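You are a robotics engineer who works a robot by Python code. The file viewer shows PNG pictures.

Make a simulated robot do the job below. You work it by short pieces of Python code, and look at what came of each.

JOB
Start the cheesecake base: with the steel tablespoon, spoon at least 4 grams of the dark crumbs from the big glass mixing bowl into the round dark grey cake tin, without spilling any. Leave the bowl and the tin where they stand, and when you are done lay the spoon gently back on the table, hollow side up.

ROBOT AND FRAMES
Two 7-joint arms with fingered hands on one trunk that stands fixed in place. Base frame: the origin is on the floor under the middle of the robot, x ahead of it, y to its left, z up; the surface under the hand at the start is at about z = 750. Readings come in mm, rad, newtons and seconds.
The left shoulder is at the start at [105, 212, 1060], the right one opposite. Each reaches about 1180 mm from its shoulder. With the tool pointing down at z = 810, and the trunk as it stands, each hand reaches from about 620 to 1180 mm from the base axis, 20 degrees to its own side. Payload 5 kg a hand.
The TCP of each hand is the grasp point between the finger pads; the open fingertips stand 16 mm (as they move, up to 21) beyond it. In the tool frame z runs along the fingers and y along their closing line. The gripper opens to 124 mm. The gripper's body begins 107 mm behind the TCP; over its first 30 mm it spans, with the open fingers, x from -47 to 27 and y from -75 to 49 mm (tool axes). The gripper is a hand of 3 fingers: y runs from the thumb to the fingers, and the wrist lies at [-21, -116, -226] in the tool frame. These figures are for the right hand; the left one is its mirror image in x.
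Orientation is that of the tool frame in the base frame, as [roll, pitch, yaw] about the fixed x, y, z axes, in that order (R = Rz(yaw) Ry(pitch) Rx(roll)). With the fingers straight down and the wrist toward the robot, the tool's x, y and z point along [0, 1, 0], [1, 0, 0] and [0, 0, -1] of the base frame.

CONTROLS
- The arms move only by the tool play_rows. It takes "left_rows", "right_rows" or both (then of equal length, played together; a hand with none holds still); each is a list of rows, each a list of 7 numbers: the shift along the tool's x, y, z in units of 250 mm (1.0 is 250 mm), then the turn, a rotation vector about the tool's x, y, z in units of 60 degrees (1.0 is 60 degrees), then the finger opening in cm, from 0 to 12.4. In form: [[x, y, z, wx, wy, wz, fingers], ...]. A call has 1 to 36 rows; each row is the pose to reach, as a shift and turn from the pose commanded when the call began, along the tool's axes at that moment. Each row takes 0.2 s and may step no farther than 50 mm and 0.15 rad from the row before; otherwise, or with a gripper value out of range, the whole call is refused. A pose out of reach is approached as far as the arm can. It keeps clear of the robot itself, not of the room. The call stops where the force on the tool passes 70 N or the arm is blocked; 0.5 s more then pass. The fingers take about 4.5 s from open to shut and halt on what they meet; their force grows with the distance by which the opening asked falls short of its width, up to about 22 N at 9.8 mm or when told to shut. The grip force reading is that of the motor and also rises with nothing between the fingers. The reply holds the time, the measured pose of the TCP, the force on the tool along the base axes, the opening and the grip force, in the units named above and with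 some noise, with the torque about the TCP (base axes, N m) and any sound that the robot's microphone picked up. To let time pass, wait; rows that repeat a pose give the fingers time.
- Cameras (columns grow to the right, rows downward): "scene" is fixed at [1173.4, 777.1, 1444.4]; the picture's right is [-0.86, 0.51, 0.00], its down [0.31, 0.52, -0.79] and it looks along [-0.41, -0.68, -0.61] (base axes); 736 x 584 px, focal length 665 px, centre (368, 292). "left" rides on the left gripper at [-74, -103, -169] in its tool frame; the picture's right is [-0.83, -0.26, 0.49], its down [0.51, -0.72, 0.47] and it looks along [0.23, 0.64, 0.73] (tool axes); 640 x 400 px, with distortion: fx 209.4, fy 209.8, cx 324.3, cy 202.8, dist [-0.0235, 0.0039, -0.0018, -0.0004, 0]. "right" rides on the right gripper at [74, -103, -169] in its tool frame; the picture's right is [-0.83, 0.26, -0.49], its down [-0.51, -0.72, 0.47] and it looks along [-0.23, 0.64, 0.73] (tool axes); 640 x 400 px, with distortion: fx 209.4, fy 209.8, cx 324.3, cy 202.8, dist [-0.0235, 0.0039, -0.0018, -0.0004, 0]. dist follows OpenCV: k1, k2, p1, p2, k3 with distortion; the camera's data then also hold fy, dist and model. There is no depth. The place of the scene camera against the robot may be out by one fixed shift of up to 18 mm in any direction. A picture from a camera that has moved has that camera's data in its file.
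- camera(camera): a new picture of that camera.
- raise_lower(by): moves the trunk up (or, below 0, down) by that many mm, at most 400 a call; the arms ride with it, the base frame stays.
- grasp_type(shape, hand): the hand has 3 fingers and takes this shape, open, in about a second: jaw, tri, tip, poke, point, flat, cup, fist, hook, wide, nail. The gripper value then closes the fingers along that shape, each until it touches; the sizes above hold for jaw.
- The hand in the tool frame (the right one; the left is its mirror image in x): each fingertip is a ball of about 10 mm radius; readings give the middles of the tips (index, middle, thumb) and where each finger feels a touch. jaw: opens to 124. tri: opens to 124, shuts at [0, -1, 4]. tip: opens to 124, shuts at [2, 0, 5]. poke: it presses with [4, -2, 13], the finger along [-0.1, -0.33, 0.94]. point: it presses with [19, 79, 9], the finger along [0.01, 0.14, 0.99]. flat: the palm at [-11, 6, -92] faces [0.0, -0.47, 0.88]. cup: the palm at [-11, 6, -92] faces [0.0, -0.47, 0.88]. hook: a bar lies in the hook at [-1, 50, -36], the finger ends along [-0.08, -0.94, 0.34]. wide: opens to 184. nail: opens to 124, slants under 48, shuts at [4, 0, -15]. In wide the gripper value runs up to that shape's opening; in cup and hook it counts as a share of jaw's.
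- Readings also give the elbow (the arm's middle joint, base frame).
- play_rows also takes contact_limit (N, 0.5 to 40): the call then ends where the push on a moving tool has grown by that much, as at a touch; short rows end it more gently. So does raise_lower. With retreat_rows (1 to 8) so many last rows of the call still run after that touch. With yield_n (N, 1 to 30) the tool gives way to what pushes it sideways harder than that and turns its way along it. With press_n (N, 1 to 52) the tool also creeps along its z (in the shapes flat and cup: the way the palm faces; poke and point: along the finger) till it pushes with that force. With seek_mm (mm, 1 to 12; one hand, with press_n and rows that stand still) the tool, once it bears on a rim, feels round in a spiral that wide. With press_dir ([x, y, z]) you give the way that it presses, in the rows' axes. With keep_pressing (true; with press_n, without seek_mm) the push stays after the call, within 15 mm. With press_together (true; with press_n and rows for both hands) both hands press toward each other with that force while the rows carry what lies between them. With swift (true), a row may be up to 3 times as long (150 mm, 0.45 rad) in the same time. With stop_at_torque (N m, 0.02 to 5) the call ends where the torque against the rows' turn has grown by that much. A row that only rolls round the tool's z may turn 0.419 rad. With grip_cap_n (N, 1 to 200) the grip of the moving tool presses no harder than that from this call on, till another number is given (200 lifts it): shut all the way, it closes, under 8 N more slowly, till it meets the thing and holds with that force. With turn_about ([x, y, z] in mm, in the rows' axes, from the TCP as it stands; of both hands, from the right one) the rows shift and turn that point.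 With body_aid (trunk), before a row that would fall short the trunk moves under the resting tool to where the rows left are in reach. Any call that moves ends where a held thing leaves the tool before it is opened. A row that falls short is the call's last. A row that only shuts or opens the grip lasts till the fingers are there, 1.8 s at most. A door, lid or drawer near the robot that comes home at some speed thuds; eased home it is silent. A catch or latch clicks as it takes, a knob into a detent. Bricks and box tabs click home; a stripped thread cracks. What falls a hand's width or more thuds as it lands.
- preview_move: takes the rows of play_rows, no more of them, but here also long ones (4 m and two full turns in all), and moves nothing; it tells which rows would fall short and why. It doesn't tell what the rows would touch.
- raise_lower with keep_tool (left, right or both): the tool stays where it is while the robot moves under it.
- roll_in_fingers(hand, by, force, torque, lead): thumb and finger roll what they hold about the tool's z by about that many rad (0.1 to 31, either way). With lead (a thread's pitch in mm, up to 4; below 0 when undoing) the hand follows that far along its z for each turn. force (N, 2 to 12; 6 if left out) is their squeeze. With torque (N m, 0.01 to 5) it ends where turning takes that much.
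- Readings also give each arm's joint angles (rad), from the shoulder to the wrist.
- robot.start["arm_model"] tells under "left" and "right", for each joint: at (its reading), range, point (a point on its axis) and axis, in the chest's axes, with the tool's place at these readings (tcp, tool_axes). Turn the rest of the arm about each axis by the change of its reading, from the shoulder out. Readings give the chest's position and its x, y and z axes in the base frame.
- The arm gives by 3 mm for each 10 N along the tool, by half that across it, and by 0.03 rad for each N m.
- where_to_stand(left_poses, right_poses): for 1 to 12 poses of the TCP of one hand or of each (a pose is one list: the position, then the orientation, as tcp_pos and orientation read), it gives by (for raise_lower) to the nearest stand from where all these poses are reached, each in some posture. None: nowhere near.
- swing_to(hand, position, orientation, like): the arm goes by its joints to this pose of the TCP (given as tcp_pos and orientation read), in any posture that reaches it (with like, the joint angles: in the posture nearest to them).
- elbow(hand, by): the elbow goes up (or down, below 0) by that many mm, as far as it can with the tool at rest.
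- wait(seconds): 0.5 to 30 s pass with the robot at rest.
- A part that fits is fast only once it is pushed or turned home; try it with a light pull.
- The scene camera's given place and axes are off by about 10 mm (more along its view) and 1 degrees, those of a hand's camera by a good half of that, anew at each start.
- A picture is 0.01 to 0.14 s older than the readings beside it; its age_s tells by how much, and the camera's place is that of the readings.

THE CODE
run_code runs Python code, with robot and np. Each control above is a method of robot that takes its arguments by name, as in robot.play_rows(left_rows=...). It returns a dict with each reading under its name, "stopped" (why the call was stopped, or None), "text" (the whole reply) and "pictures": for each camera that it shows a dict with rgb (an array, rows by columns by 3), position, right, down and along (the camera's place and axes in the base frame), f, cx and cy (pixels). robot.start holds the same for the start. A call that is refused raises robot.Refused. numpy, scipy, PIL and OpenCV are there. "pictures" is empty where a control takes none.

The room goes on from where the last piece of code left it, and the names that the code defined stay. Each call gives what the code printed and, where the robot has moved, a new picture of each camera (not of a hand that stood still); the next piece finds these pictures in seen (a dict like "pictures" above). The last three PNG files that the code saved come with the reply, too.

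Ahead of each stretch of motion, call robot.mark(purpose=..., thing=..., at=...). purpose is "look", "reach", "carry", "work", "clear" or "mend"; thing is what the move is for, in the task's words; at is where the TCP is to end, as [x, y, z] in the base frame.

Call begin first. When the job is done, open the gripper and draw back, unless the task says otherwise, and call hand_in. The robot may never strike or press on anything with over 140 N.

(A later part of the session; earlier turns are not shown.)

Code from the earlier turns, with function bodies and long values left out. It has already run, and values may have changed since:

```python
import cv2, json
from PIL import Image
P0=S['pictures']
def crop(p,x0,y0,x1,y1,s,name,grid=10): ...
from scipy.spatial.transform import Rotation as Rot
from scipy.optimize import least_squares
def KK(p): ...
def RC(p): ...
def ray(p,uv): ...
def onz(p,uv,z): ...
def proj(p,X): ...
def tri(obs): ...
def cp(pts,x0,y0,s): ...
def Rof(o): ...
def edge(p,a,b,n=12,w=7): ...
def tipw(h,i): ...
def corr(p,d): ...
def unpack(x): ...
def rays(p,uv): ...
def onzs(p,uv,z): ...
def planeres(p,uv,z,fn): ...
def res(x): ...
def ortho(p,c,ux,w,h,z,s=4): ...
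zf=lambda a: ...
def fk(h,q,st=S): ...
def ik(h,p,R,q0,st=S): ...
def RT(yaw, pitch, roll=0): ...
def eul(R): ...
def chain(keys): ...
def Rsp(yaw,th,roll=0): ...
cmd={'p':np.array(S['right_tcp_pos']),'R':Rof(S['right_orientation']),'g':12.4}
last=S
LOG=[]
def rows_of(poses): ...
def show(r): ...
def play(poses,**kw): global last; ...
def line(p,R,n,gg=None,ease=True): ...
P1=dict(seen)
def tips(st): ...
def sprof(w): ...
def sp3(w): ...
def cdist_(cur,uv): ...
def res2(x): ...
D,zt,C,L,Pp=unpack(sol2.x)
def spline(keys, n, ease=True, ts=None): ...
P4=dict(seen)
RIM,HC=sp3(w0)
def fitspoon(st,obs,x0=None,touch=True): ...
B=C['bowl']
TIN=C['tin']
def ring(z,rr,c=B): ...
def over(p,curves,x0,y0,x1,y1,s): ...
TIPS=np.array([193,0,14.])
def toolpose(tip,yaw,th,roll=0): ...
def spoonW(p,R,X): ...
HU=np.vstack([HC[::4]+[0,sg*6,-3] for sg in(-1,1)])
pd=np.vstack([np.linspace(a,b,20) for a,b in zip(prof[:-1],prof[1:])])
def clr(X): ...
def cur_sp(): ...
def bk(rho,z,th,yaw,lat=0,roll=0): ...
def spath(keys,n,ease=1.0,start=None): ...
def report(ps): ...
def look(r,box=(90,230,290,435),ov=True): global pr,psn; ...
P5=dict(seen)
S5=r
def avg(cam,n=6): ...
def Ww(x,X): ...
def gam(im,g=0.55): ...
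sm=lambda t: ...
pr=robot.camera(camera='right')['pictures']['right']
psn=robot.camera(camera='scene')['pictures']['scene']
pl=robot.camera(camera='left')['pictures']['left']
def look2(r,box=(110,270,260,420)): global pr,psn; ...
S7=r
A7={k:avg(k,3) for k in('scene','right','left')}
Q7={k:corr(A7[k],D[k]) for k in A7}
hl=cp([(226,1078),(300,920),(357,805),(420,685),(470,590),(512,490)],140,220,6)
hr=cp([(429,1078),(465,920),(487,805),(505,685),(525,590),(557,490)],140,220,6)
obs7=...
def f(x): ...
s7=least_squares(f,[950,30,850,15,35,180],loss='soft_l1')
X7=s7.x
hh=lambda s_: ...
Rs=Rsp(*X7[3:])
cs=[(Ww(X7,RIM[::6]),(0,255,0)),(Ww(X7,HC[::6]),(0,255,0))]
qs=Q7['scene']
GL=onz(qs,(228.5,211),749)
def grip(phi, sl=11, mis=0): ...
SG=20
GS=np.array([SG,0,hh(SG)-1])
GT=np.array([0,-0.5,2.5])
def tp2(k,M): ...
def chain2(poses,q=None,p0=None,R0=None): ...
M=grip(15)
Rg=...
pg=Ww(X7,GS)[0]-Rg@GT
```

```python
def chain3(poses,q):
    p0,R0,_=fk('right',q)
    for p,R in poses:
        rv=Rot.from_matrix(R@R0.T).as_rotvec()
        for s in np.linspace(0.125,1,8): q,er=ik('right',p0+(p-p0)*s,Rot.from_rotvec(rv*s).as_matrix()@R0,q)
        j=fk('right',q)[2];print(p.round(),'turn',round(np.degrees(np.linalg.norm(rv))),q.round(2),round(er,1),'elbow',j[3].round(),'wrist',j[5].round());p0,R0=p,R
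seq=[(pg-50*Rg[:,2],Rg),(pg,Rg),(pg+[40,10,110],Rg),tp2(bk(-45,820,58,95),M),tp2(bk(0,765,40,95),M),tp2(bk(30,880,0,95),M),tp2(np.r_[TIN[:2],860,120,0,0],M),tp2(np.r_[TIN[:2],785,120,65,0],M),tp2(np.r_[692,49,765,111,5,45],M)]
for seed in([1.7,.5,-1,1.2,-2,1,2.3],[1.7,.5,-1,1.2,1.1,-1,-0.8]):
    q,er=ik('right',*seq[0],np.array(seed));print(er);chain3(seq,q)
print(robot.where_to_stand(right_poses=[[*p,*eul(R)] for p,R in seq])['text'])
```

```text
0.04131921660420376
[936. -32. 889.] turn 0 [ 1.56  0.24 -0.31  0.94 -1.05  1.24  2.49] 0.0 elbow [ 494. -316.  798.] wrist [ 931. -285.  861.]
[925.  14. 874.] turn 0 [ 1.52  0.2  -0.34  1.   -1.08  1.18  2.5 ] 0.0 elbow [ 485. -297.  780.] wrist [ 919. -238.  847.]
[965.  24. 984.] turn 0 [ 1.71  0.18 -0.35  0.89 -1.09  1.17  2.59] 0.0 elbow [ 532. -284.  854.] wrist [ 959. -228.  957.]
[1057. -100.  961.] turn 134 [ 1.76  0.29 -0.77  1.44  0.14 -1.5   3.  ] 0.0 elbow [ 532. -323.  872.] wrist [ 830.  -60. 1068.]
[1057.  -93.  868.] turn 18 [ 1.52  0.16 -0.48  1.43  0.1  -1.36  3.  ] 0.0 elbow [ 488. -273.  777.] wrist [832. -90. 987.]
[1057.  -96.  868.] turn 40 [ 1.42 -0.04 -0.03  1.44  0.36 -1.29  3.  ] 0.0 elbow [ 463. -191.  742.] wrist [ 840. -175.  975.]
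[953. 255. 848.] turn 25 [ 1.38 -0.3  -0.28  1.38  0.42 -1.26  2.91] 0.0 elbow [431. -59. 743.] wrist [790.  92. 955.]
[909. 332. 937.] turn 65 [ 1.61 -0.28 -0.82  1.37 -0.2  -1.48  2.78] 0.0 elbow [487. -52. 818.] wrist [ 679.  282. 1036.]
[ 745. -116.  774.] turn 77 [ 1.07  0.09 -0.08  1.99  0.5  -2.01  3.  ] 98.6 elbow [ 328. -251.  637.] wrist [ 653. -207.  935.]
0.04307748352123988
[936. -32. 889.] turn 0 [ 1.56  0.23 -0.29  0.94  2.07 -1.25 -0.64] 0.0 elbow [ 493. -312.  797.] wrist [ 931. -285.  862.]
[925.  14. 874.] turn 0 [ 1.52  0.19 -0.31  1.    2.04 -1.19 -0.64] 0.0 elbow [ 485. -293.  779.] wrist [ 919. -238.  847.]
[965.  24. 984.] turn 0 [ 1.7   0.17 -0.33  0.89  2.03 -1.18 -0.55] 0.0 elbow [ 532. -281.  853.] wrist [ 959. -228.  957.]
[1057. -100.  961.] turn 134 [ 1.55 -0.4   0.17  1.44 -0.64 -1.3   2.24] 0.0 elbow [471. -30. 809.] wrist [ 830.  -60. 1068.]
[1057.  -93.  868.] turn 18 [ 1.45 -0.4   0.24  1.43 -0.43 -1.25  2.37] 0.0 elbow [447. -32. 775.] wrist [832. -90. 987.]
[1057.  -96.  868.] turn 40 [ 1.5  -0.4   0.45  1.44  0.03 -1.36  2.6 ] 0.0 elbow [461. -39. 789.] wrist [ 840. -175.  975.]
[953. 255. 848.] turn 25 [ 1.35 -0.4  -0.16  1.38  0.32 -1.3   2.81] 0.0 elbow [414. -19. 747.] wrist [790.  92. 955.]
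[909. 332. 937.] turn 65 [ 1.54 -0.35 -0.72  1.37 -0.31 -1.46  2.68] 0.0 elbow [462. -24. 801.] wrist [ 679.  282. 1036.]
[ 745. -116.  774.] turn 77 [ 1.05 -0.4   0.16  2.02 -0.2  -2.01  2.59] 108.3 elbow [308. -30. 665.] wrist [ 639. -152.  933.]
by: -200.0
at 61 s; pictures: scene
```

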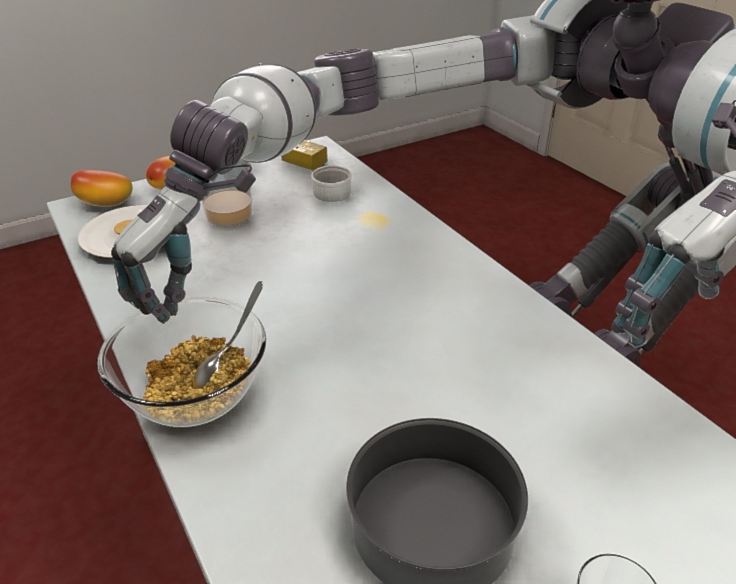

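```python
def ike(h,p,R,q0,ez,st=None):
    st=st or last
    def f(q):
        a,b,j=fk(h,q,st);return np.r_[a-p,300*Rot.from_matrix(b@R.T).as_rotvec(),0.2*(j[3,2]-ez),0.3*(q-q0)]
    s=least_squares(f,q0);return s.x,np.linalg.norm(s.fun[:6])
for phi,mis in((15,-20),(15,-35),(25,-20),(25,-35)):
    R=Rsp(*X7[3:])@grip(phi,11,mis);q=np.array([1.6,.4,-.8,1,-1.5,1.2,2.7]);print(phi,mis,'wrist',(pg+R@[-21,-116,-226]).round())
    for ez in(850,900,950,1000,1050,1100):
        q,er=ike('right',pg,R,q,ez);print('  ',q.round(2),round(er,1),fk('right',q)[2][3].round())
# left hand
def gripL(phi,sl,mis):
    Mr=grip(phi,sl,-mis);return np.diag([1,-1,1])@Mr@np.diag([-1,1,1])
for mis in(0,10):
    R=Rsp(*X7[3:])@gripL(15,11,mis);print('left',mis,R[:,2],'wrist',(pg+R@[21,-116,-226]).round(),'cam',(pg+R@[-74,-103,-169]).round())
    for seed in([1.6,.5,1,1.3,2,-1,0.],[1.6,.5,1,1.3,-1,1,2.]):
        q,er=ike('left',pg,R,np.array(seed),930);print('  ',q.round(2),round(er,1),fk('left',q)[2][3].round())
```

```text
15 -20 wrist [ 919. -239.  847.]
   [ 1.69  0.43 -0.93  1.   -0.43  0.97  2.25] 0.0 [ 500. -384.  850.]
   [ 1.83  0.49 -1.26  1.   -0.06  0.94  2.07] 0.0 [ 513. -408.  900.]
   [ 1.97  0.51 -1.57  1.    0.28  0.95  1.9 ] 0.0 [ 525. -415.  950.]
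   [ 2.12  0.49 -1.89  1.    0.6   1.01  1.75] 0.0 [ 539. -407. 1000.]
   [ 2.25  0.43 -2.22  1.    0.93  1.11  1.63] 0.0 [ 553. -384. 1050.]
   [ 2.38  0.29 -2.61  1.    1.3   1.29  1.54] 0.0 [ 567. -332. 1100.]
15 -35 wrist [ 968. -236.  892.]
   [ 1.7   0.2  -0.45  0.78 -1.09  1.41  2.41] 0.0 [ 529. -290.  850.]
   [ 1.83  0.34 -0.98  0.78 -0.57  1.25  2.27] 0.0 [ 537. -344.  900.]
   [ 1.97  0.4  -1.39  0.78 -0.16  1.2   2.12] 0.0 [ 547. -363.  950.]
   [ 2.11  0.39 -1.79  0.78  0.23  1.2   1.97] 0.0 [ 556. -362. 1000.]
   [ 2.25  0.33 -2.21  0.78  0.64  1.27  1.82] 0.0 [ 567. -341. 1050.]
   [ 2.38  0.16 -2.79  0.78  1.22  1.45  1.68] 0.0 [ 578. -277. 1100.]
25 -20 wrist [ 890. -238.  874.]
   [ 1.67  0.5  -0.94  1.17 -0.55  0.78  2.28] 0.0 [ 485. -416.  850.]
   [ 1.81  0.57 -1.22  1.17 -0.2   0.72  2.09] 0.0 [ 496. -439.  900.]
   [ 1.95  0.59 -1.5   1.17  0.14  0.72  1.88] 0.0 [ 507. -449.  950.]
   [ 2.1   0.58 -1.77  1.17  0.47  0.76  1.7 ] 0.0 [ 519. -446. 1000.]
   [ 2.24  0.54 -2.05  1.17  0.78  0.84  1.54] 0.0 [ 532. -430. 1050.]
   [ 2.37  0.46 -2.35  1.17  1.07  0.96  1.42] 0.0 [ 545. -399. 1100.]
25 -35 wrist [ 937. -237.  917.]
   [ 1.69  0.34 -0.68  0.99 -0.99  1.16  2.4 ] 0.0 [ 514. -351.  850.]
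   [ 1.82  0.44 -1.03  0.99 -0.63  1.04  2.27] 0.0 [ 521. -389.  900.]
   [ 1.96  0.49 -1.35  0.99 -0.29  0.98  2.12] 0.0 [ 529. -407.  950.]
   [ 2.1   0.5  -1.66  0.99  0.04  0.96  1.96] 0.0 [ 538. -410. 1000.]
   [ 2.24  0.47 -1.98  0.99  0.37  0.99  1.79] 0.0 [ 546. -399. 1050.]
   [ 2.37  0.39 -2.31  0.99  0.73  1.07  1.64] 0.0 [ 556. -370. 1100.]
left 0 [ 0.337 -0.888 -0.314] wrist [776. 220. 853.] cam [749. 126. 907.]
   [ 1.87 -0.74  1.49  1.57  0.41 -1.63 -0.98] 0.0 [461. -82. 930.]
   [-1.27 -2.41 -1.65  1.57 -2.73  1.63  2.16] 0.0 [461. -82. 930.]
left 10 [ 0.211 -0.88  -0.425] wrist [803. 238. 882.] cam [766. 143. 927.]
   [ 1.88 -0.68  1.42  1.51  0.3  -1.72 -0.96] 0.0 [478. -60. 930.]
   [-1.26 -2.46 -1.72  1.51 -2.84  1.72  2.18] 0.0 [478. -60. 930.]
at 61 s; pictures: none, as the robot has not moved
```

```python
crop(P0['scene'],180,125,270,235,9,'a.png')
ims=[]
for Pk,Sk in((A7,S7),(P5,S5)):
    j=fk('right',Sk['right_joint angles'],Sk)[2];d=(j[3]-j[5]);d/=np.linalg.norm(d);d4=(j[4]-j[5]);d4/=np.linalg.norm(d4)
    q=corr(Pk['scene'],D['scene']);X=j[5]+np.arange(0,400,50)[:,None]*d4
    print(proj(q,X),(X-q['position'])@q['along'])
    im=over(q,[],140,10,440,220,4)
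    for uv in (proj(q,X)-[139.5,9.5])*4: cv2.circle(im,(int(uv[0]),int(uv[1])),4,(255,0,0),-1)
    ims.append(im)
Image.fromarray(ims[0]).save('b.png');Image.fromarray(ims[1]).save('c.png')
```

```text
[[208.008 136.544]
 [226.331 128.365]
 [243.138 120.863]
 [258.61  113.957]
 [272.899 107.579]
 [286.138 101.67 ]
 [298.436  96.18 ]
 [309.892  91.067]] [ 928.001  969.845 1011.688 1053.531 1095.375 1137.218 1179.062 1220.905]
[[261.631 159.735]
 [273.562 143.357]
 [284.478 128.373]
 [294.503 114.611]
 [303.743 101.929]
 [312.285  90.203]
 [320.206  79.33 ]
 [327.571  69.22 ]] [ 843.04   882.236  921.432  960.629  999.825 1039.021 1078.218 1117.414]
at 61 s; pictures: a.png, b.png, c.png
```

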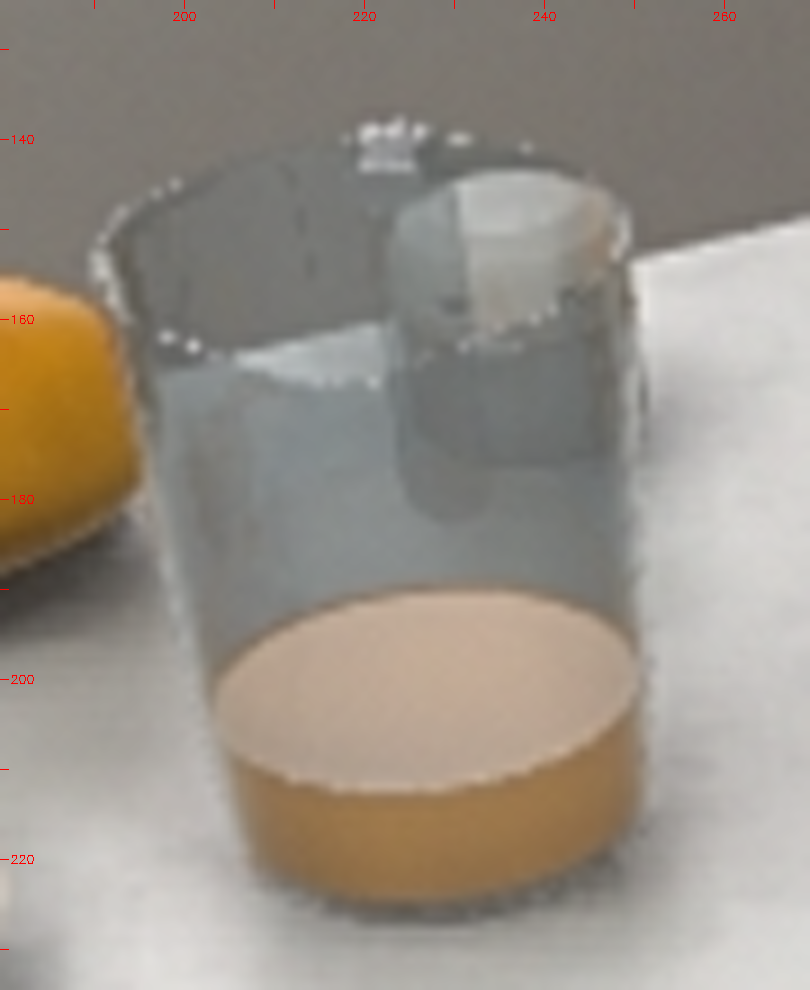

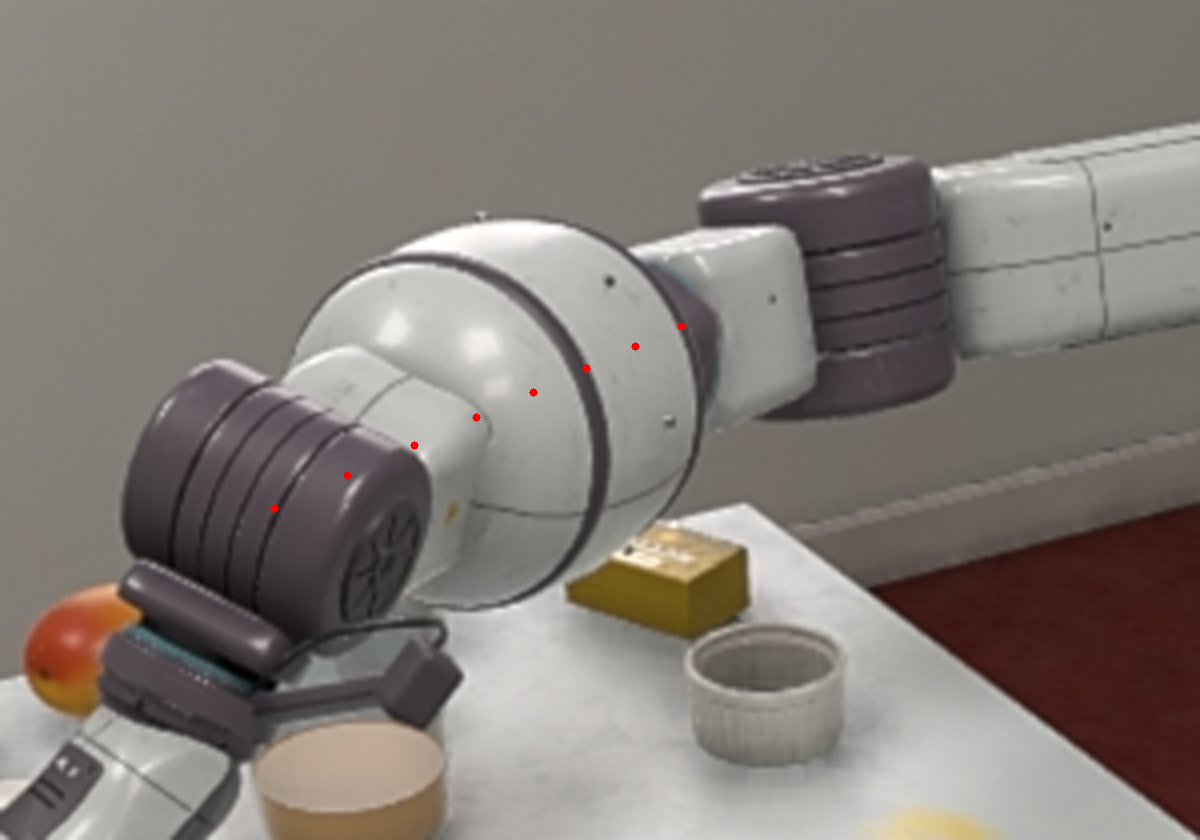

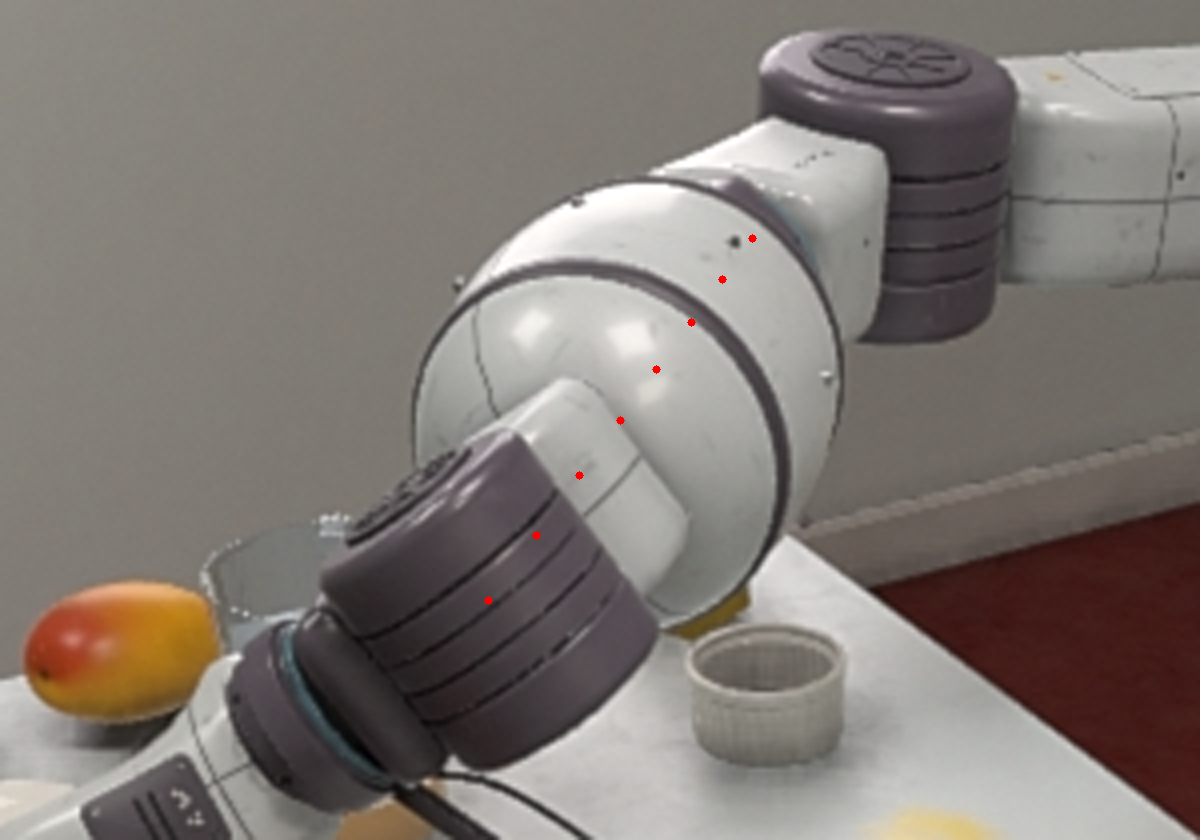

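```python
gb=cp([(255,868),(320,897),(420,906),(520,893),(600,858),(638,822)],180,125,9);gr=cp([(90,265),(120,210),(178,182),(350,138),(460,137),(530,146),(600,180),(630,230),(600,300),(515,347),(375,383),(240,365),(165,338)],180,125,9)
def f(x): return np.r_[np.linalg.norm(onzs(qs,gb,750)[:,:2]-x[:2],axis=1)-x[2],np.linalg.norm(onzs(qs,gr,x[3])[:,:2]-x[:2],axis=1)-x[4]]
GL=least_squares(f,[800,-440,50,895,60]).x;print(GL)
def handsph(op):
    o=op/2
    Hs=[(8,9+o,5,11),(-16,9+o,5,11),(0,-10-o,3,12),(8,17+o*.85,-10,14),(-19,20+o*.85,-10,14),(0,-23-o*.8,-19,16),(10,29+o*.5,-40,16),(-21,36+o*.5,-38,16),(0,-36-o*.5,-45,16),
        (10,27+o*.25,-62,13),(-19,32+o*.25,-62,13),(10,25,-85,16),(-18,27,-85,16),(0,-42-o*.3,-75,20),(-5,0,-110,32),(-8,-35,-125,35),(-12,-55,-150,36),(-20,-80,-180,45),(74,-103,-169,28),(40,-95,-175,18)]
    return np.array(Hs,float)
def clr_each(X):
    q=np.c_[np.hypot(X[:,0]-B[0],X[:,1]-B[1]),X[:,2]];return np.linalg.norm(q[:,None]-np.vstack([pd,pd[pd[:,1]<846]+[4,-2]]),axis=2).min(1)
def cyl(X,c,rr,zz): return np.hypot(np.maximum(np.hypot(X[:,0]-c[0],X[:,1]-c[1])-rr,0),np.maximum(X[:,2]-zz,0))
def check(q,op,M=None):
    p,R,j=fk('right',q,last);Hs=handsph(op);X=p+Hs[:,:3]@R.T;d4=(j[4]-j[5])/np.linalg.norm(j[4]-j[5])
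    A=np.array([j[5]+s*d4 for s in(0,60,125,165,205,280,350)]+[j[3]]);ra=np.array([60,50,73,76,73,45,55,75])
    XA=np.vstack([X,A]);rr=np.r_[Hs[:,3],ra]
    sp=Ww(X7,HU);s=f"{p.round()} glass {(cyl(XA,GL,GL[4],GL[3])-rr).min():.0f} table {(XA[:,2]-rr).min()-749:.0f} bowl {(clr_each(XA)-rr).min():.0f} elbow {j[3].round()}"
    if M is None: s+=f" spoon {(np.linalg.norm(X[:,None]-sp,axis=2)-Hs[:,3:]).min():.0f}"
    else:
        Rs=R@M.T;s+=f" tip {(p+R@GT+Rs@(TIPS-GS)).round()} {Rot.from_matrix(Rs).as_euler('ZYX',degrees=True).round()}"
    return s
qc=np.array(last['right_joint angles'])
for phi,mis in((15,-20),(15,-27)):
    Rg=Rsp(*X7[3:])@grip(phi,11,mis);pg=Ww(X7,GS)[0]-Rg@GT
    for ez in(950,1000,1050,1100):
        q,_=ike('right',pg,Rg,np.array([2.2,.4,-2,1,-2.3,-1.1,-1.5]),ez);print(q.round(2),check(q,30))
Rg=Rsp(*X7[3:])@grip(15,11,-22);pg=Ww(X7,GS)[0]-Rg@GT
ha=Rsp(*X7[3:])@np.array([np.cos(np.radians(11)),0,np.sin(np.radians(11))])
ppre=pg-75*ha
qpre,_=ike('right',ppre,Rg,np.array([2.2,.4,-2,1,-2.3,-1.1,-1.5]),1080);print(qpre)
for s in np.linspace(0,1,21): print(round(s,2),check(qc+(qpre-qc)*s,0))
```

```text
[ 803.172 -438.299   49.377  890.848   61.829]
[ 1.97  0.51 -1.57  1.   -2.86 -0.95 -1.24] [925.  14. 874.] glass -16 table 38 bowl 17 elbow [ 526. -414.  950.] spoon 10
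[ 2.12  0.49 -1.89  1.   -2.54 -1.01 -1.39] [925.  14. 874.] glass -9 table 38 bowl 17 elbow [ 539. -407. 1000.] spoon 10
[ 2.25  0.43 -2.22  1.   -2.22 -1.11 -1.51] [925.  14. 874.] glass 7 table 38 bowl 17 elbow [ 553. -383. 1050.] spoon 10
[ 2.38  0.29 -2.61  1.   -1.84 -1.29 -1.61] [925.  14. 874.] glass 37 table 38 bowl 17 elbow [ 568. -332. 1100.] spoon 10
[ 1.97  0.47 -1.5   0.9  -3.07 -1.05 -1.12] [925.  15. 874.] glass -13 table 59 bowl 17 elbow [ 536. -394.  950.] spoon 9
[ 2.11  0.45 -1.84  0.9  -2.72 -1.09 -1.27] [925.  15. 874.] glass -2 table 59 bowl 17 elbow [ 547. -389. 1000.] spoon 9
[ 2.25  0.39 -2.21  0.9  -2.36 -1.17 -1.41] [925.  15. 874.] glass 18 table 59 bowl 17 elbow [ 559. -367. 1050.] spoon 9
[ 2.38  0.25 -2.65  0.9  -1.93 -1.34 -1.53] [925.  15. 874.] glass 50 table 59 bowl 17 elbow [ 573. -313. 1100.] spoon 9
[ 2.319  0.592 -2.098  1.254 -2.37  -0.976 -1.482]
0.0 [1052.  -20.  872.] glass 140 table 106 bowl 19 elbow [ 568. -334. 1025.] spoon 81
0.05 [1067.  -15.  878.] glass 139 table 112 bowl 22 elbow [ 567. -340. 1028.] spoon 90
0.1 [1079.  -10.  885.] glass 139 table 119 bowl 26 elbow [ 565. -346. 1031.] spoon 100
0.15 [1089.   -5.  892.] glass 138 table 125 bowl 31 elbow [ 564. -351. 1034.] spoon 108
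0.2 [1096.    1.  899.] glass 138 table 132 bowl 37 elbow [ 562. -357. 1037.] spoon 114
0.25 [1100.    7.  906.] glass 135 table 138 bowl 44 elbow [ 560. -363. 1040.] spoon 114
0.3 [1102.   13.  913.] glass 129 table 145 bowl 51 elbow [ 558. -369. 1043.] spoon 111
0.35 [1101.   19.  920.] glass 123 table 151 bowl 59 elbow [ 556. -375. 1046.] spoon 109
0.4 [1097.   25.  925.] glass 117 table 157 bowl 67 elbow [ 554. -381. 1049.] spoon 106
0.45 [1090.   30.  930.] glass 110 table 161 bowl 75 elbow [ 552. -387. 1052.] spoon 103
0.5 [1081.   35.  934.] glass 104 table 165 bowl 84 elbow [ 550. -392. 1054.] spoon 102
0.55 [1069.   39.  937.] glass 97 table 168 bowl 90 elbow [ 547. -398. 1057.] spoon 101
0.6 [1054.   42.  939.] glass 90 table 170 bowl 87 elbow [ 545. -404. 1060.] spoon 93
0.65 [1038.   43.  940.] glass 83 table 165 bowl 82 elbow [ 542. -410. 1062.] spoon 83
0.7 [1019.   43.  940.] glass 75 table 156 bowl 76 elbow [ 539. -416. 1065.] spoon 71
0.75 [998.  41. 940.] glass 65 table 146 bowl 70 elbow [ 536. -422. 1068.] spoon 58
0.8 [976.  37. 938.] glass 56 table 136 bowl 65 elbow [ 533. -428. 1070.] spoon 46
0.85 [952.  30. 936.] glass 47 table 127 bowl 60 elbow [ 530. -434. 1073.] spoon 32
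0.9 [928.  22. 934.] glass 38 table 117 bowl 62 elbow [ 527. -440. 1075.] spoon 20
0.95 [902.  11. 931.] glass 29 table 108 bowl 64 elbow [ 523. -446. 1078.] spoon 22
1.0 [876.  -1. 928.] glass 17 table 98 bowl 74 elbow [ 520. -452. 1080.] spoon 24
at 61 s; pictures: none, as the robot has not moved
```

```python
crop(P0['scene'],560,535,680,584,8,'a.png')
Image.fromarray(np.vstack([over(P1['right'],[],0,0,130,60,8),over(P4['right'],[],0,0,130,60,8)])).save('b.png')
crop(P0['left'],225,140,325,270,8,'c.png')
def chainL(poses,q):
    p0,R0,_=fk('left',q,last)
    for p,R in poses:
        rv=Rot.from_matrix(R@R0.T).as_rotvec()
        for s in np.linspace(0.1,1,10): q,er=ik('left',p0+(p-p0)*s,Rot.from_rotvec(rv*s).as_matrix()@R0,q,last)
        j=fk('left',q,last)[2];print(p.round(),'turn',round(np.degrees(np.linalg.norm(rv))),q.round(2),round(er,1),'elbow',j[3].round(),'wrist',j[5].round());p0,R0=p,R
ML=gripL(12,11,0)
Rg=Rsp(*X7[3:])@gripL(12,11,8);pg=Ww(X7,GS)[0]-Rg@GT
seq=[(pg-60*Rg[:,2],Rg),(pg,Rg),(pg+[20,5,130],Rg),tp2(bk(0,880,60,-160),ML),tp2(bk(-45,820,58,-110),ML),tp2(bk(0,765,40,-110),ML),tp2(bk(30,900,0,-110),ML),tp2(np.r_[TIN[:2],900,-110,0,0],ML),tp2(np.r_[TIN[:2],785,-110,65,0],ML),tp2(np.r_[750,-60,765,-90,5,-45],ML)]
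chainL(seq,np.array(last['left_joint angles']))
```

```text
[912.  73. 896.] turn 75 [ 1.27  0.35 -0.22  1.54  1.63 -0.76 -0.21] 0.0 elbow [394. 371. 710.] wrist [792. 298. 890.]
[924.  19. 874.] turn 0 [ 1.28  0.28 -0.27  1.49  1.58 -0.71 -0.24] 0.0 elbow [403. 336. 704.] wrist [804. 243. 868.]
[ 944.   24. 1004.] turn 0 [ 1.46  0.32 -0.3   1.5   1.48 -0.74  0.01] 0.0 elbow [460. 352. 768.] wrist [824. 248. 998.]
[1137.   82. 1024.] turn 87 [ 1.99  0.18 -0.35  0.67  1.08 -1.17  1.36] 0.0 elbow [573. 287. 982.] wrist [ 994.  270. 1120.]
[1095.  185.  961.] turn 50 [ 1.62  0.27 -0.4   1.38  0.21 -1.26  2.51] 0.0 elbow [507. 327. 823.] wrist [ 860.  199. 1059.]
[1093.  179.  868.] turn 18 [ 1.52  0.23 -0.29  1.33  0.35 -1.2   2.59] 0.0 elbow [484. 310. 781.] wrist [870. 225. 982.]
[1094.  182.  889.] turn 40 [ 1.57  0.15 -0.01  1.2   0.73 -1.33  2.73] 0.0 elbow [503. 281. 799.] wrist [898. 304. 997.]
[926. 570. 889.] turn 0 [ 1.4   0.57  0.34  1.24  1.08 -1.64  2.44] 0.0 elbow [398. 482. 792.] wrist [731. 692. 997.]
[895. 486. 937.] turn 65 [ 1.15  0.66  0.09  1.83  0.53 -1.28  2.19] 0.0 elbow [316. 507. 744.] wrist [ 657.  489. 1026.]
[740. 113. 774.] turn 83 [ 1.03 -0.4   0.07  2.05 -0.28 -2.01  3.  ] 82.1 elbow [302.  27. 662.] wrist [626. 119. 950.]
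at 61 s; pictures: a.png, b.png, c.png
```

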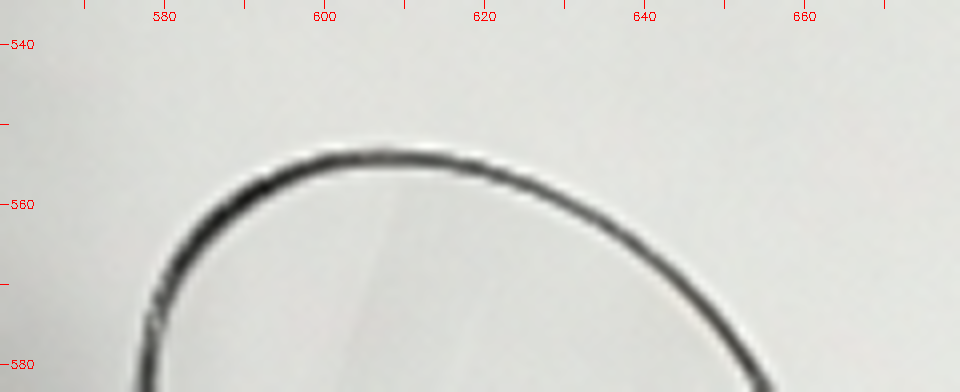

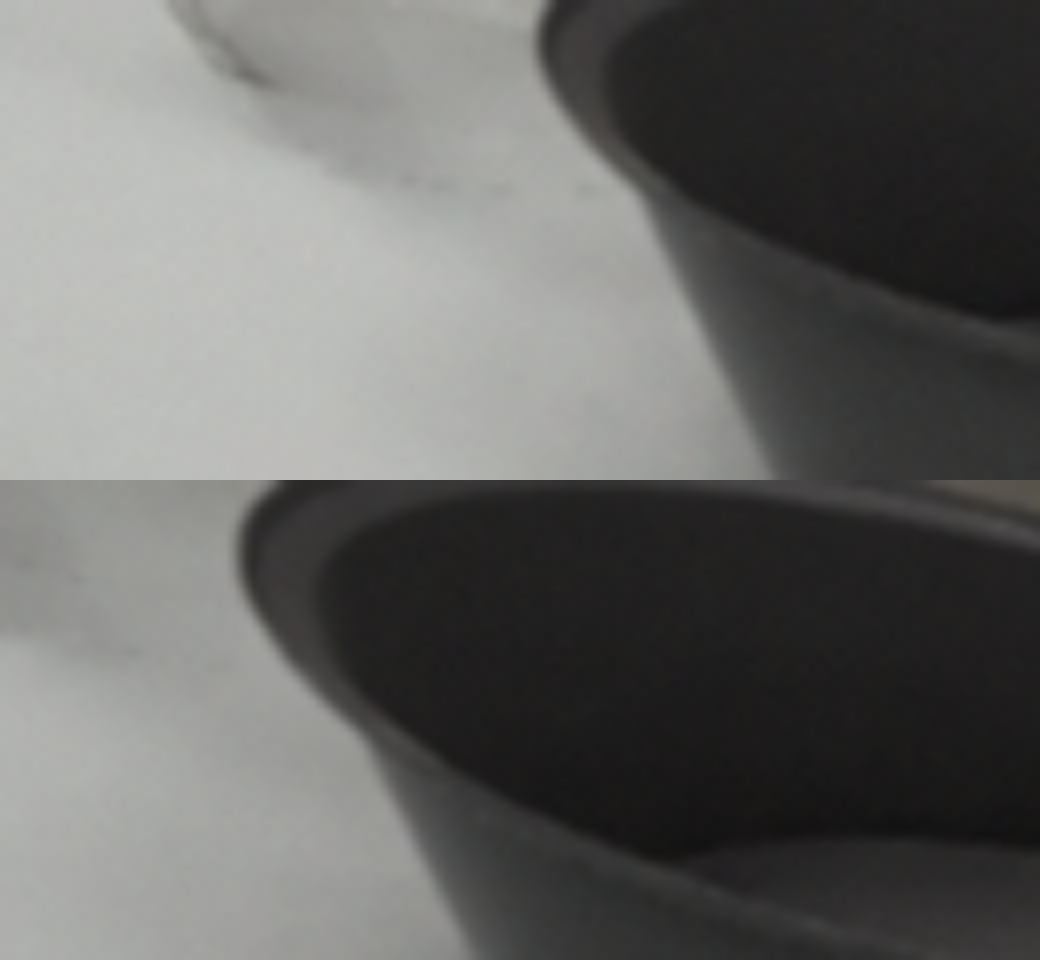

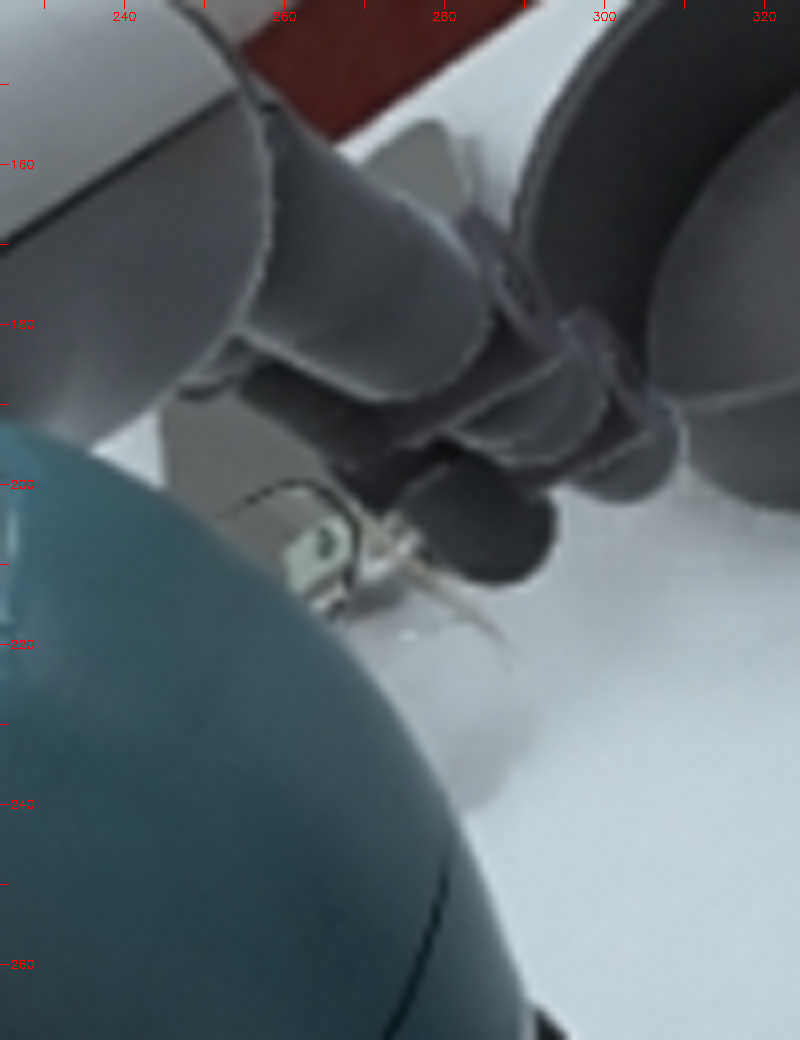

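```python
g1=cp([(148,385),(165,295),(240,205),(330,163),(400,157),(520,180),(640,245),(720,320),(765,385)],560,535,8);g2=cp([(225,512),(290,482),(335,495),(357,545),(345,600)],225,140,8)
ql=corr(P0['left'],D['left'])
G2=least_squares(lambda x:np.r_[np.linalg.norm(onzs(qs,g1,x[2])[:,:2]-x[:2],axis=1)-x[3],np.linalg.norm(onzs(ql,g2,x[2])[:,:2]-x[:2],axis=1)-x[3]],[800,600,860,40]).x;print(G2)
q=np.array([1.9,.7,1.4,1.5,2.7,-0.2,0.3])
for p,R in seq:
    print(p.round(),(p+R@[21,-116,-226]).round())
    for ez in(860,930,1000,1070):
        best=None
        for j5 in(0.5,2.0,3.5):
            for j7 in(-1,1,3):
                q,er=ike('left',p,R,np.array([1.9,.6,1.3,1.4,j5,-1,j7]),ez)
                if er<1 and q[5]<0 and q[1]>0: best=q;break
            if best is not None:break
        print('   ',None if best is None else (best.round(2),fk('left',best,last)[2][3].round()))
```

```text
[796.762 610.526 842.139  40.276]
[912.  73. 896.] [791. 298. 890.]
    (array([ 1.7 ,  0.64,  2.1 ,  5.06,  5.98, -0.45, -0.97]), array([412., 523., 860.]))
    (array([ 1.86,  0.69,  1.79,  5.06,  6.51, -0.44, -1.33]), array([426., 545., 930.]))
    (array([ 2.04,  0.7 ,  1.47,  5.06,  6.97, -0.51, -1.62]), array([ 443.,  548., 1000.]))
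    (array([ 2.3 ,  0.8 ,  4.23,  1.54, -1.87, -0.56,  4.21]), array([ 462.,  533., 1070.]))
[924.  19. 874.] [804. 244. 868.]
    (array([ 1.73,  0.56,  2.02,  5.1 ,  6.13, -0.39, -1.12]), array([439., 494., 860.]))
    (array([ 1.89,  0.6 ,  1.71,  5.1 ,  6.7 , -0.41, -1.51]), array([457., 512., 930.]))
    None
    None
[ 944.   24. 1004.] [824. 249. 998.]
    None
    None
    None
    None
[1137.   82. 1024.] [ 994.  270. 1120.]
    None
    None
    None
    None
[1095.  185.  961.] [ 860.  200. 1059.]
    (array([ 1.7 ,  0.4 , -0.62,  1.38,  0.34, -1.22,  2.68]), array([508., 380., 860.]))
    (array([ 1.87,  0.55, -0.96,  1.38,  3.65, -5.16, -0.24]), array([509., 437., 930.]))
    (array([ 2.06,  0.62, -1.29,  1.38,  3.78, -5.26, -0.06]), array([ 510.,  464., 1000.]))
    (array([ 2.26,  0.64, -1.62,  1.38,  3.88, -5.37,  0.1 ]), array([ 510.,  470., 1070.]))
[1093.  179.  868.] [869. 225. 982.]
    (array([ 1.69,  0.5 , -0.78,  1.33,  3.76, -5.24, -0.22]), array([490., 418., 860.]))
    (array([ 1.87,  0.61, -1.13,  1.33,  3.9 , -5.37, -0.03]), array([497., 458., 930.]))
    (array([ 2.07,  0.65, -1.48,  1.33,  4.  , -5.5 ,  0.13]), array([ 503.,  474., 1000.]))
    (array([ 2.27,  0.64, -1.82,  1.33,  4.09, -5.64,  0.3 ]), array([ 511.,  469., 1070.]))
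[1094.  182.  889.] [898. 305. 997.]
    None
    None
    None
    (array([ 2.27,  0.68,  4.48,  1.2 , -4.25, -0.45,  9.23]), array([ 500.,  484., 1070.]))
[926. 570. 889.] [730. 692. 997.]
    (array([ 1.74,  0.17,  1.01,  1.24,  0.2 , -1.98,  1.98]), array([528., 322., 860.]))
    (array([ 1.93,  0.09,  1.29,  1.24, -0.18, -1.98,  1.75]), array([561., 288., 930.]))
    (array([ 2.1 ,  0.06,  1.53,  1.24, -0.5 , -1.92,  1.56]), array([ 577.,  276., 1000.]))
    (array([ 2.26,  0.07,  1.76,  1.24, -0.78, -1.81,  1.41]), array([ 580.,  281., 1070.]))
[895. 486. 937.] [ 657.  489. 1027.]
    (array([ 1.2 ,  1.03, -0.27,  1.83,  3.81, -5.23, -0.59]), array([267., 618., 860.]))
    (array([ 1.36,  1.19, -0.56,  1.83,  3.84, -5.35, -0.42]), array([255., 649., 930.]))
    (array([ 1.72,  1.3 , -1.05,  1.83,  3.85, -5.46, -0.25]), array([ 251.,  665., 1000.]))
    (array([ 2.35,  1.33, -1.78,  1.83,  3.84, -5.57, -0.06]), array([ 254.,  668., 1070.]))
[740. 113. 774.] [ 658.  141. 1013.]
    (array([ 1.63,  0.69,  5.35,  2.  ,  1.18, -1.7 , -2.06]), array([439., 494., 860.]))
    (array([ 1.83,  0.77,  5.1 ,  2.  ,  1.29, -1.53, -2.  ]), array([448., 522., 930.]))
    (array([ 2.05,  0.81,  4.83,  2.  ,  1.38, -1.37, -1.96]), array([ 456.,  534., 1000.]))
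    (array([ 2.27,  0.81,  4.55,  2.  ,  1.47, -1.2 , -1.93]), array([ 462.,  533., 1070.]))
at 61 s; pictures: none, as the robot has not moved
```

```python
PHI=16;M=grip(PHI,11.5,0)
GT=np.array([0,-0.5,3.6])+1.1*np.array([np.sin(np.radians(PHI)),0,np.cos(np.radians(PHI))])*(-1)
# lateral offsets of the three contacts on the handle
for c in([8,0,4],[-15.5,0,3.8],[0,0,3]): print((M@(np.array(c)-GT)+GS).round(1))
Rg=Rsp(*X7[3:])@grip(PHI,11.5,-25);pg=Ww(X7,GS)[0]-Rg@GT
def ik3(p,R,j3,q0):
    def f(q):
        a,b,j=fk('right',q,last);return np.r_[a-p,300*Rot.from_matrix(b@R.T).as_rotvec(),100*(q[2]-j3),0.1*(q-q0)]
    return least_squares(f,q0).x
q0=np.array([2.3,.35,-2.4,.9,-2.1,-1.2,-1.5])
for j3 in(-2.2,-2.45):
    for d in([0,0,0],[-8,-3,22],[-15,-5,45],[0,0,70],[30,10,140]):
        q=ik3(pg+d,Rg,j3,q0);print(q.round(2),check(q,36))
ppre=pg+[-15,-5,50];qpre=ik3(ppre,Rg,-2.45,q0)
for s in np.linspace(0,1,11): print(round(s,2),check(qc+(qpre-qc)*s,0))
qa=ik3(pg+[0,0,135],Rg,-2.35,q0);qb=ik3(*tp2(bk(-40,890,55,95),M),-1.45,np.array([2.1,.44,-1.4,1.44,-2.6,1.4,.16]));print(qa,qb)
for s in np.linspace(0,1,11): print(round(s,2),check(qa+(qb-qa)*s,2,M))
```

```text
[12.7 -3.7  1.1]
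[34.8  3.   5.6]
[19.9 -0.5  2.6]
[ 2.26  0.41 -2.2   0.95 -2.34 -1.13 -1.44] [925.  15. 874.] glass 14 table 56 bowl 19 elbow [ 556. -377. 1053.] spoon 12
[ 2.3   0.45 -2.2   1.02 -2.34 -1.1  -1.44] [917.  12. 896.] glass 22 table 78 bowl 36 elbow [ 550. -391. 1071.] spoon 5
[ 2.34  0.47 -2.2   1.08 -2.34 -1.07 -1.44] [910.  10. 919.] glass 35 table 101 bowl 56 elbow [ 544. -403. 1088.] spoon 7
[ 2.36  0.44 -2.2   1.02 -2.34 -1.08 -1.39] [925.  15. 944.] glass 55 table 126 bowl 68 elbow [ 549. -390. 1097.] spoon 22
[ 2.41  0.38 -2.2   0.9  -2.35 -1.11 -1.26] [ 955.   25. 1014.] glass 110 table 196 bowl 129 elbow [ 557. -361. 1123.] spoon 95
[ 2.34  0.34 -2.45  0.95 -2.09 -1.22 -1.52] [925.  15. 874.] glass 32 table 56 bowl 19 elbow [ 564. -349. 1085.] spoon 12
[ 2.39  0.37 -2.45  1.02 -2.09 -1.2  -1.52] [917.  12. 896.] glass 41 table 78 bowl 36 elbow [ 559. -362. 1106.] spoon 5
[ 2.43  0.39 -2.45  1.08 -2.1  -1.18 -1.52] [910.  10. 919.] glass 51 table 101 bowl 56 elbow [ 553. -372. 1125.] spoon 7
[ 2.45  0.36 -2.45  1.02 -2.09 -1.18 -1.47] [925.  15. 944.] glass 72 table 126 bowl 68 elbow [ 556. -361. 1133.] spoon 22
[ 2.49  0.31 -2.45  0.9  -2.1  -1.2  -1.33] [ 955.   25. 1014.] glass 128 table 196 bowl 129 elbow [ 559. -335. 1154.] spoon 95
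0.0 [1052.  -20.  872.] glass 140 table 106 bowl 19 elbow [ 568. -334. 1025.] spoon 81
0.1 [1078.    5.  879.] glass 144 table 113 bowl 32 elbow [ 568. -336. 1035.] spoon 90
0.2 [1095.   28.  887.] glass 148 table 120 bowl 39 elbow [ 568. -339. 1046.] spoon 100
0.3 [1101.   49.  896.] glass 148 table 128 bowl 45 elbow [ 567. -342. 1056.] spoon 97
0.4 [1097.   66.  905.] glass 140 table 136 bowl 53 elbow [ 566. -345. 1066.] spoon 86
0.5 [1083.   78.  911.] glass 130 table 142 bowl 63 elbow [ 565. -349. 1076.] spoon 77
0.6 [1060.   83.  915.] glass 119 table 146 bowl 74 elbow [ 563. -353. 1087.] spoon 73
0.7 [1030.   79.  918.] glass 107 table 142 bowl 66 elbow [ 561. -357. 1097.] spoon 63
0.8 [993.  66. 919.] glass 90 table 127 bowl 53 elbow [ 558. -362. 1107.] spoon 43
0.9 [953.  43. 921.] glass 74 table 115 bowl 45 elbow [ 555. -367. 1118.] spoon 23
1.0 [910.  10. 924.] glass 54 table 106 bowl 56 elbow [ 552. -373. 1129.] spoon 15
[ 2.503  0.414 -2.35   1.061 -2.194 -1.114 -1.375] [ 2.257  0.488 -1.45   1.426 -2.435  1.339  0.259]
0.0 [ 925.   15. 1009.] glass 111 table 191 bowl 136 elbow [ 544. -380. 1158.] tip [1050.   64.  898.] [ 22.  36. 168.]
0.1 [ 955.   41. 1003.] glass 119 table 191 bowl 129 elbow [ 545. -381. 1149.] tip [1061.   72.  867.] [ 16.  47. 172.]
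0.2 [985.  60. 998.] glass 126 table 195 bowl 129 elbow [ 546. -383. 1141.] tip [1065.   77.  844.] [ 10.  58. 176.]
0.3 [1014.   71.  994.] glass 135 table 203 bowl 126 elbow [ 547. -385. 1132.] tip [1065.   80.  828.] [   7.   69. -177.]
0.4 [1039.   72.  993.] glass 145 table 213 bowl 126 elbow [ 547. -387. 1124.] tip [1062.   82.  821.] [  11.   79. -163.]
0.5 [1060.   64.  993.] glass 154 table 209 bowl 122 elbow [ 547. -389. 1116.] tip [1058.   83.  820.] [  57.   85. -105.]
0.6 [1076.   47.  996.] glass 163 table 206 bowl 112 elbow [ 547. -392. 1108.] tip [1055.   80.  826.] [117.  81. -33.]
0.7 [1086.   20. 1000.] glass 172 table 206 bowl 107 elbow [ 547. -394. 1101.] tip [1053.   72.  837.] [121.  73. -17.]
0.8 [1086.  -14. 1006.] glass 181 table 210 bowl 107 elbow [ 546. -397. 1093.] tip [1052.   59.  852.] [115.  66.  -9.]
0.9 [1077.  -56. 1015.] glass 186 table 217 bowl 116 elbow [ 546. -401. 1085.] tip [1052.   37.  870.] [106.  60.  -4.]
1.0 [1058. -102. 1026.] glass 186 table 228 bowl 137 elbow [ 544. -404. 1077.] tip [1050.    7.  890.] [95. 55. -0.]
at 61 s; pictures: none, as the robot has not moved
```

```python
ppre=pg+[-22,-6,62];qpre=ik3(ppre,Rg,-2.45,q0)
robot.mark(purpose='mend',thing='steel tablespoon',at=pg.round(1).tolist())
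r=play(line(cmd['p']+[5,5,70],cmd['R'],7,3.4))
qc=np.array(r['right_joint angles'])
for s in np.linspace(0,1,11): print(round(s,2),check(qc+(qpre-qc)*s,34))
def swing(p,R,q):
    global last
    r=robot.swing_to(hand='right',position=[float(v) for v in p],orientation=[float(v) for v in eul(R)],like=[float(v) for v in q]);last=r;LOG.append(r)
    if r['stopped']: cmd.update(p=np.array(r['right_tcp_pos']),R=Rof(r['right_orientation']))
    else: cmd.update(p=np.array(p,float),R=R)
    show(r);print(r['right_joint angles'],r['right_elbow'],r['chest position']);return r
r=swing(ppre,Rg,qpre);print(qpre,ppre);print(check(np.array(r['right_joint angles']),34))
```

```text
t 62.5 stop None p [1054.8, -18.1, 942.7] ypr [96.5 -7.3 -3.8] F [-1.1, 0.8, -0.5] T [-0.01, -0.02, 0.01] open 30.4 0.1
0.0 [1056.  -17.  942.] glass 177 table 176 bowl 78 elbow [ 572. -322. 1062.] spoon 113
0.1 [1085.    5.  947.] glass 180 table 177 bowl 86 elbow [ 571. -326. 1070.] spoon 130
0.2 [1104.   27.  953.] glass 181 table 180 bowl 94 elbow [ 570. -330. 1078.] spoon 144
0.3 [1112.   47.  959.] glass 183 table 183 bowl 101 elbow [ 568. -335. 1086.] spoon 149
0.4 [1108.   65.  963.] glass 173 table 184 bowl 103 elbow [ 566. -341. 1093.] spoon 136
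0.5 [1093.   77.  963.] glass 160 table 183 bowl 104 elbow [ 564. -346. 1101.] spoon 122
0.6 [1068.   83.  960.] glass 146 table 180 bowl 105 elbow [ 561. -353. 1109.] spoon 110
0.7 [1035.   80.  955.] glass 129 table 174 bowl 95 elbow [ 558. -359. 1116.] spoon 87
0.8 [995.  67. 948.] glass 108 table 155 bowl 70 elbow [ 555. -366. 1124.] spoon 57
0.9 [950.  43. 941.] glass 87 table 135 bowl 57 elbow [ 551. -373. 1132.] spoon 24
1.0 [903.   8. 936.] glass 60 table 118 bowl 74 elbow [ 547. -381. 1140.] spoon 24
t 67.0 stop None p [901.5, 8.7, 937.0] ypr [177.4 -41.  -61.7] F [-1.1, -0.7, 0.0] T [-0.01, 0.04, -0.03] open 31.8 0.1
[2.449, 0.429, -2.396, 1.124, -2.143, -1.133, -1.508] [542.9, -391.3, 1133.2] [89.7, 0.2, 1071.2]
[ 2.468  0.409 -2.45   1.124 -2.095 -1.158 -1.523] [902.723   8.567 936.373]
[903.   9. 937.] glass 57 table 118 bowl 74 elbow [ 545. -388. 1132.] spoon 24
at 67 s; pictures: scene, right
```

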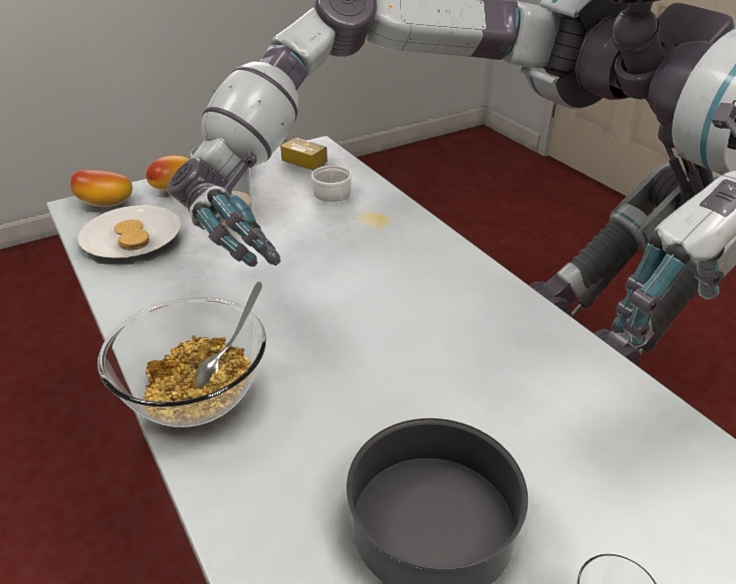

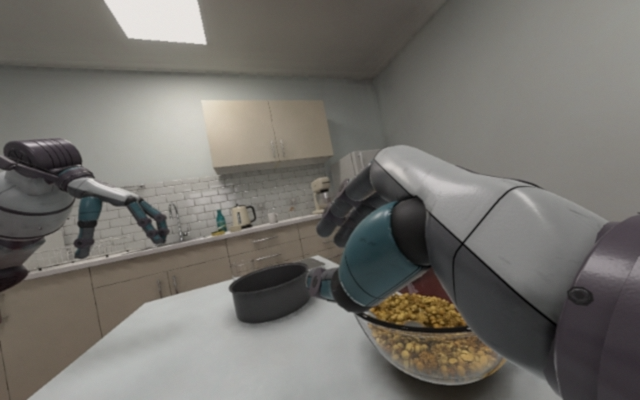

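```python
r=play(line(pg+[-13,-4,17],Rg,8,3.2),contact_limit=3);print(r['right_joint angles'],check(np.array(r['right_joint angles']),32))
def look3(r,X):
    global pr,psn,pl
    pr,psn,pl=[robot.camera(camera=k)['pictures'][k] for k in('right','scene','left')]
    wd=np.interp(HC[:,0],[0,5,18,35,50,70,88,130],[3,7,8.5,7.9,7,5.2,3.7,3.2]);E=np.vstack([(HC+np.c_[0*wd,sg*wd,0*wd-1])[8::6] for sg in(-1,1)])
    cs=[(Ww(X,E),(0,255,0)),(tips(r),(255,0,0))]
    Image.fromarray(gam(over(corr(pr,D['right']),cs,280,200,440,340,6),.75)).save('a.png')
    Image.fromarray(gam(over(corr(psn,D['scene']),cs,200,240,300,340,10),.75)).save('b.png')
    Image.fromarray(gam(over(corr(pl,D['left']),cs,430,0,510,60,12),.75)).save('c.png')
look3(r,X7)
```

```text
t 69.9 stop None p [913.0, 9.7, 893.3] ypr [177.4 -41.  -61.7] F [0.2, -1.2, 0.0] T [0.03, -0.01, 0.02] open 31.8 0.0
[2.309, 0.447, -2.231, 1.038, -2.302, -1.105, -1.468] [913.   9. 893.] glass 20 table 74 bowl 35 elbow [ 549. -393. 1074.] spoon 8
at 71 s; pictures: scene, right, a.png, b.png, c.png
```

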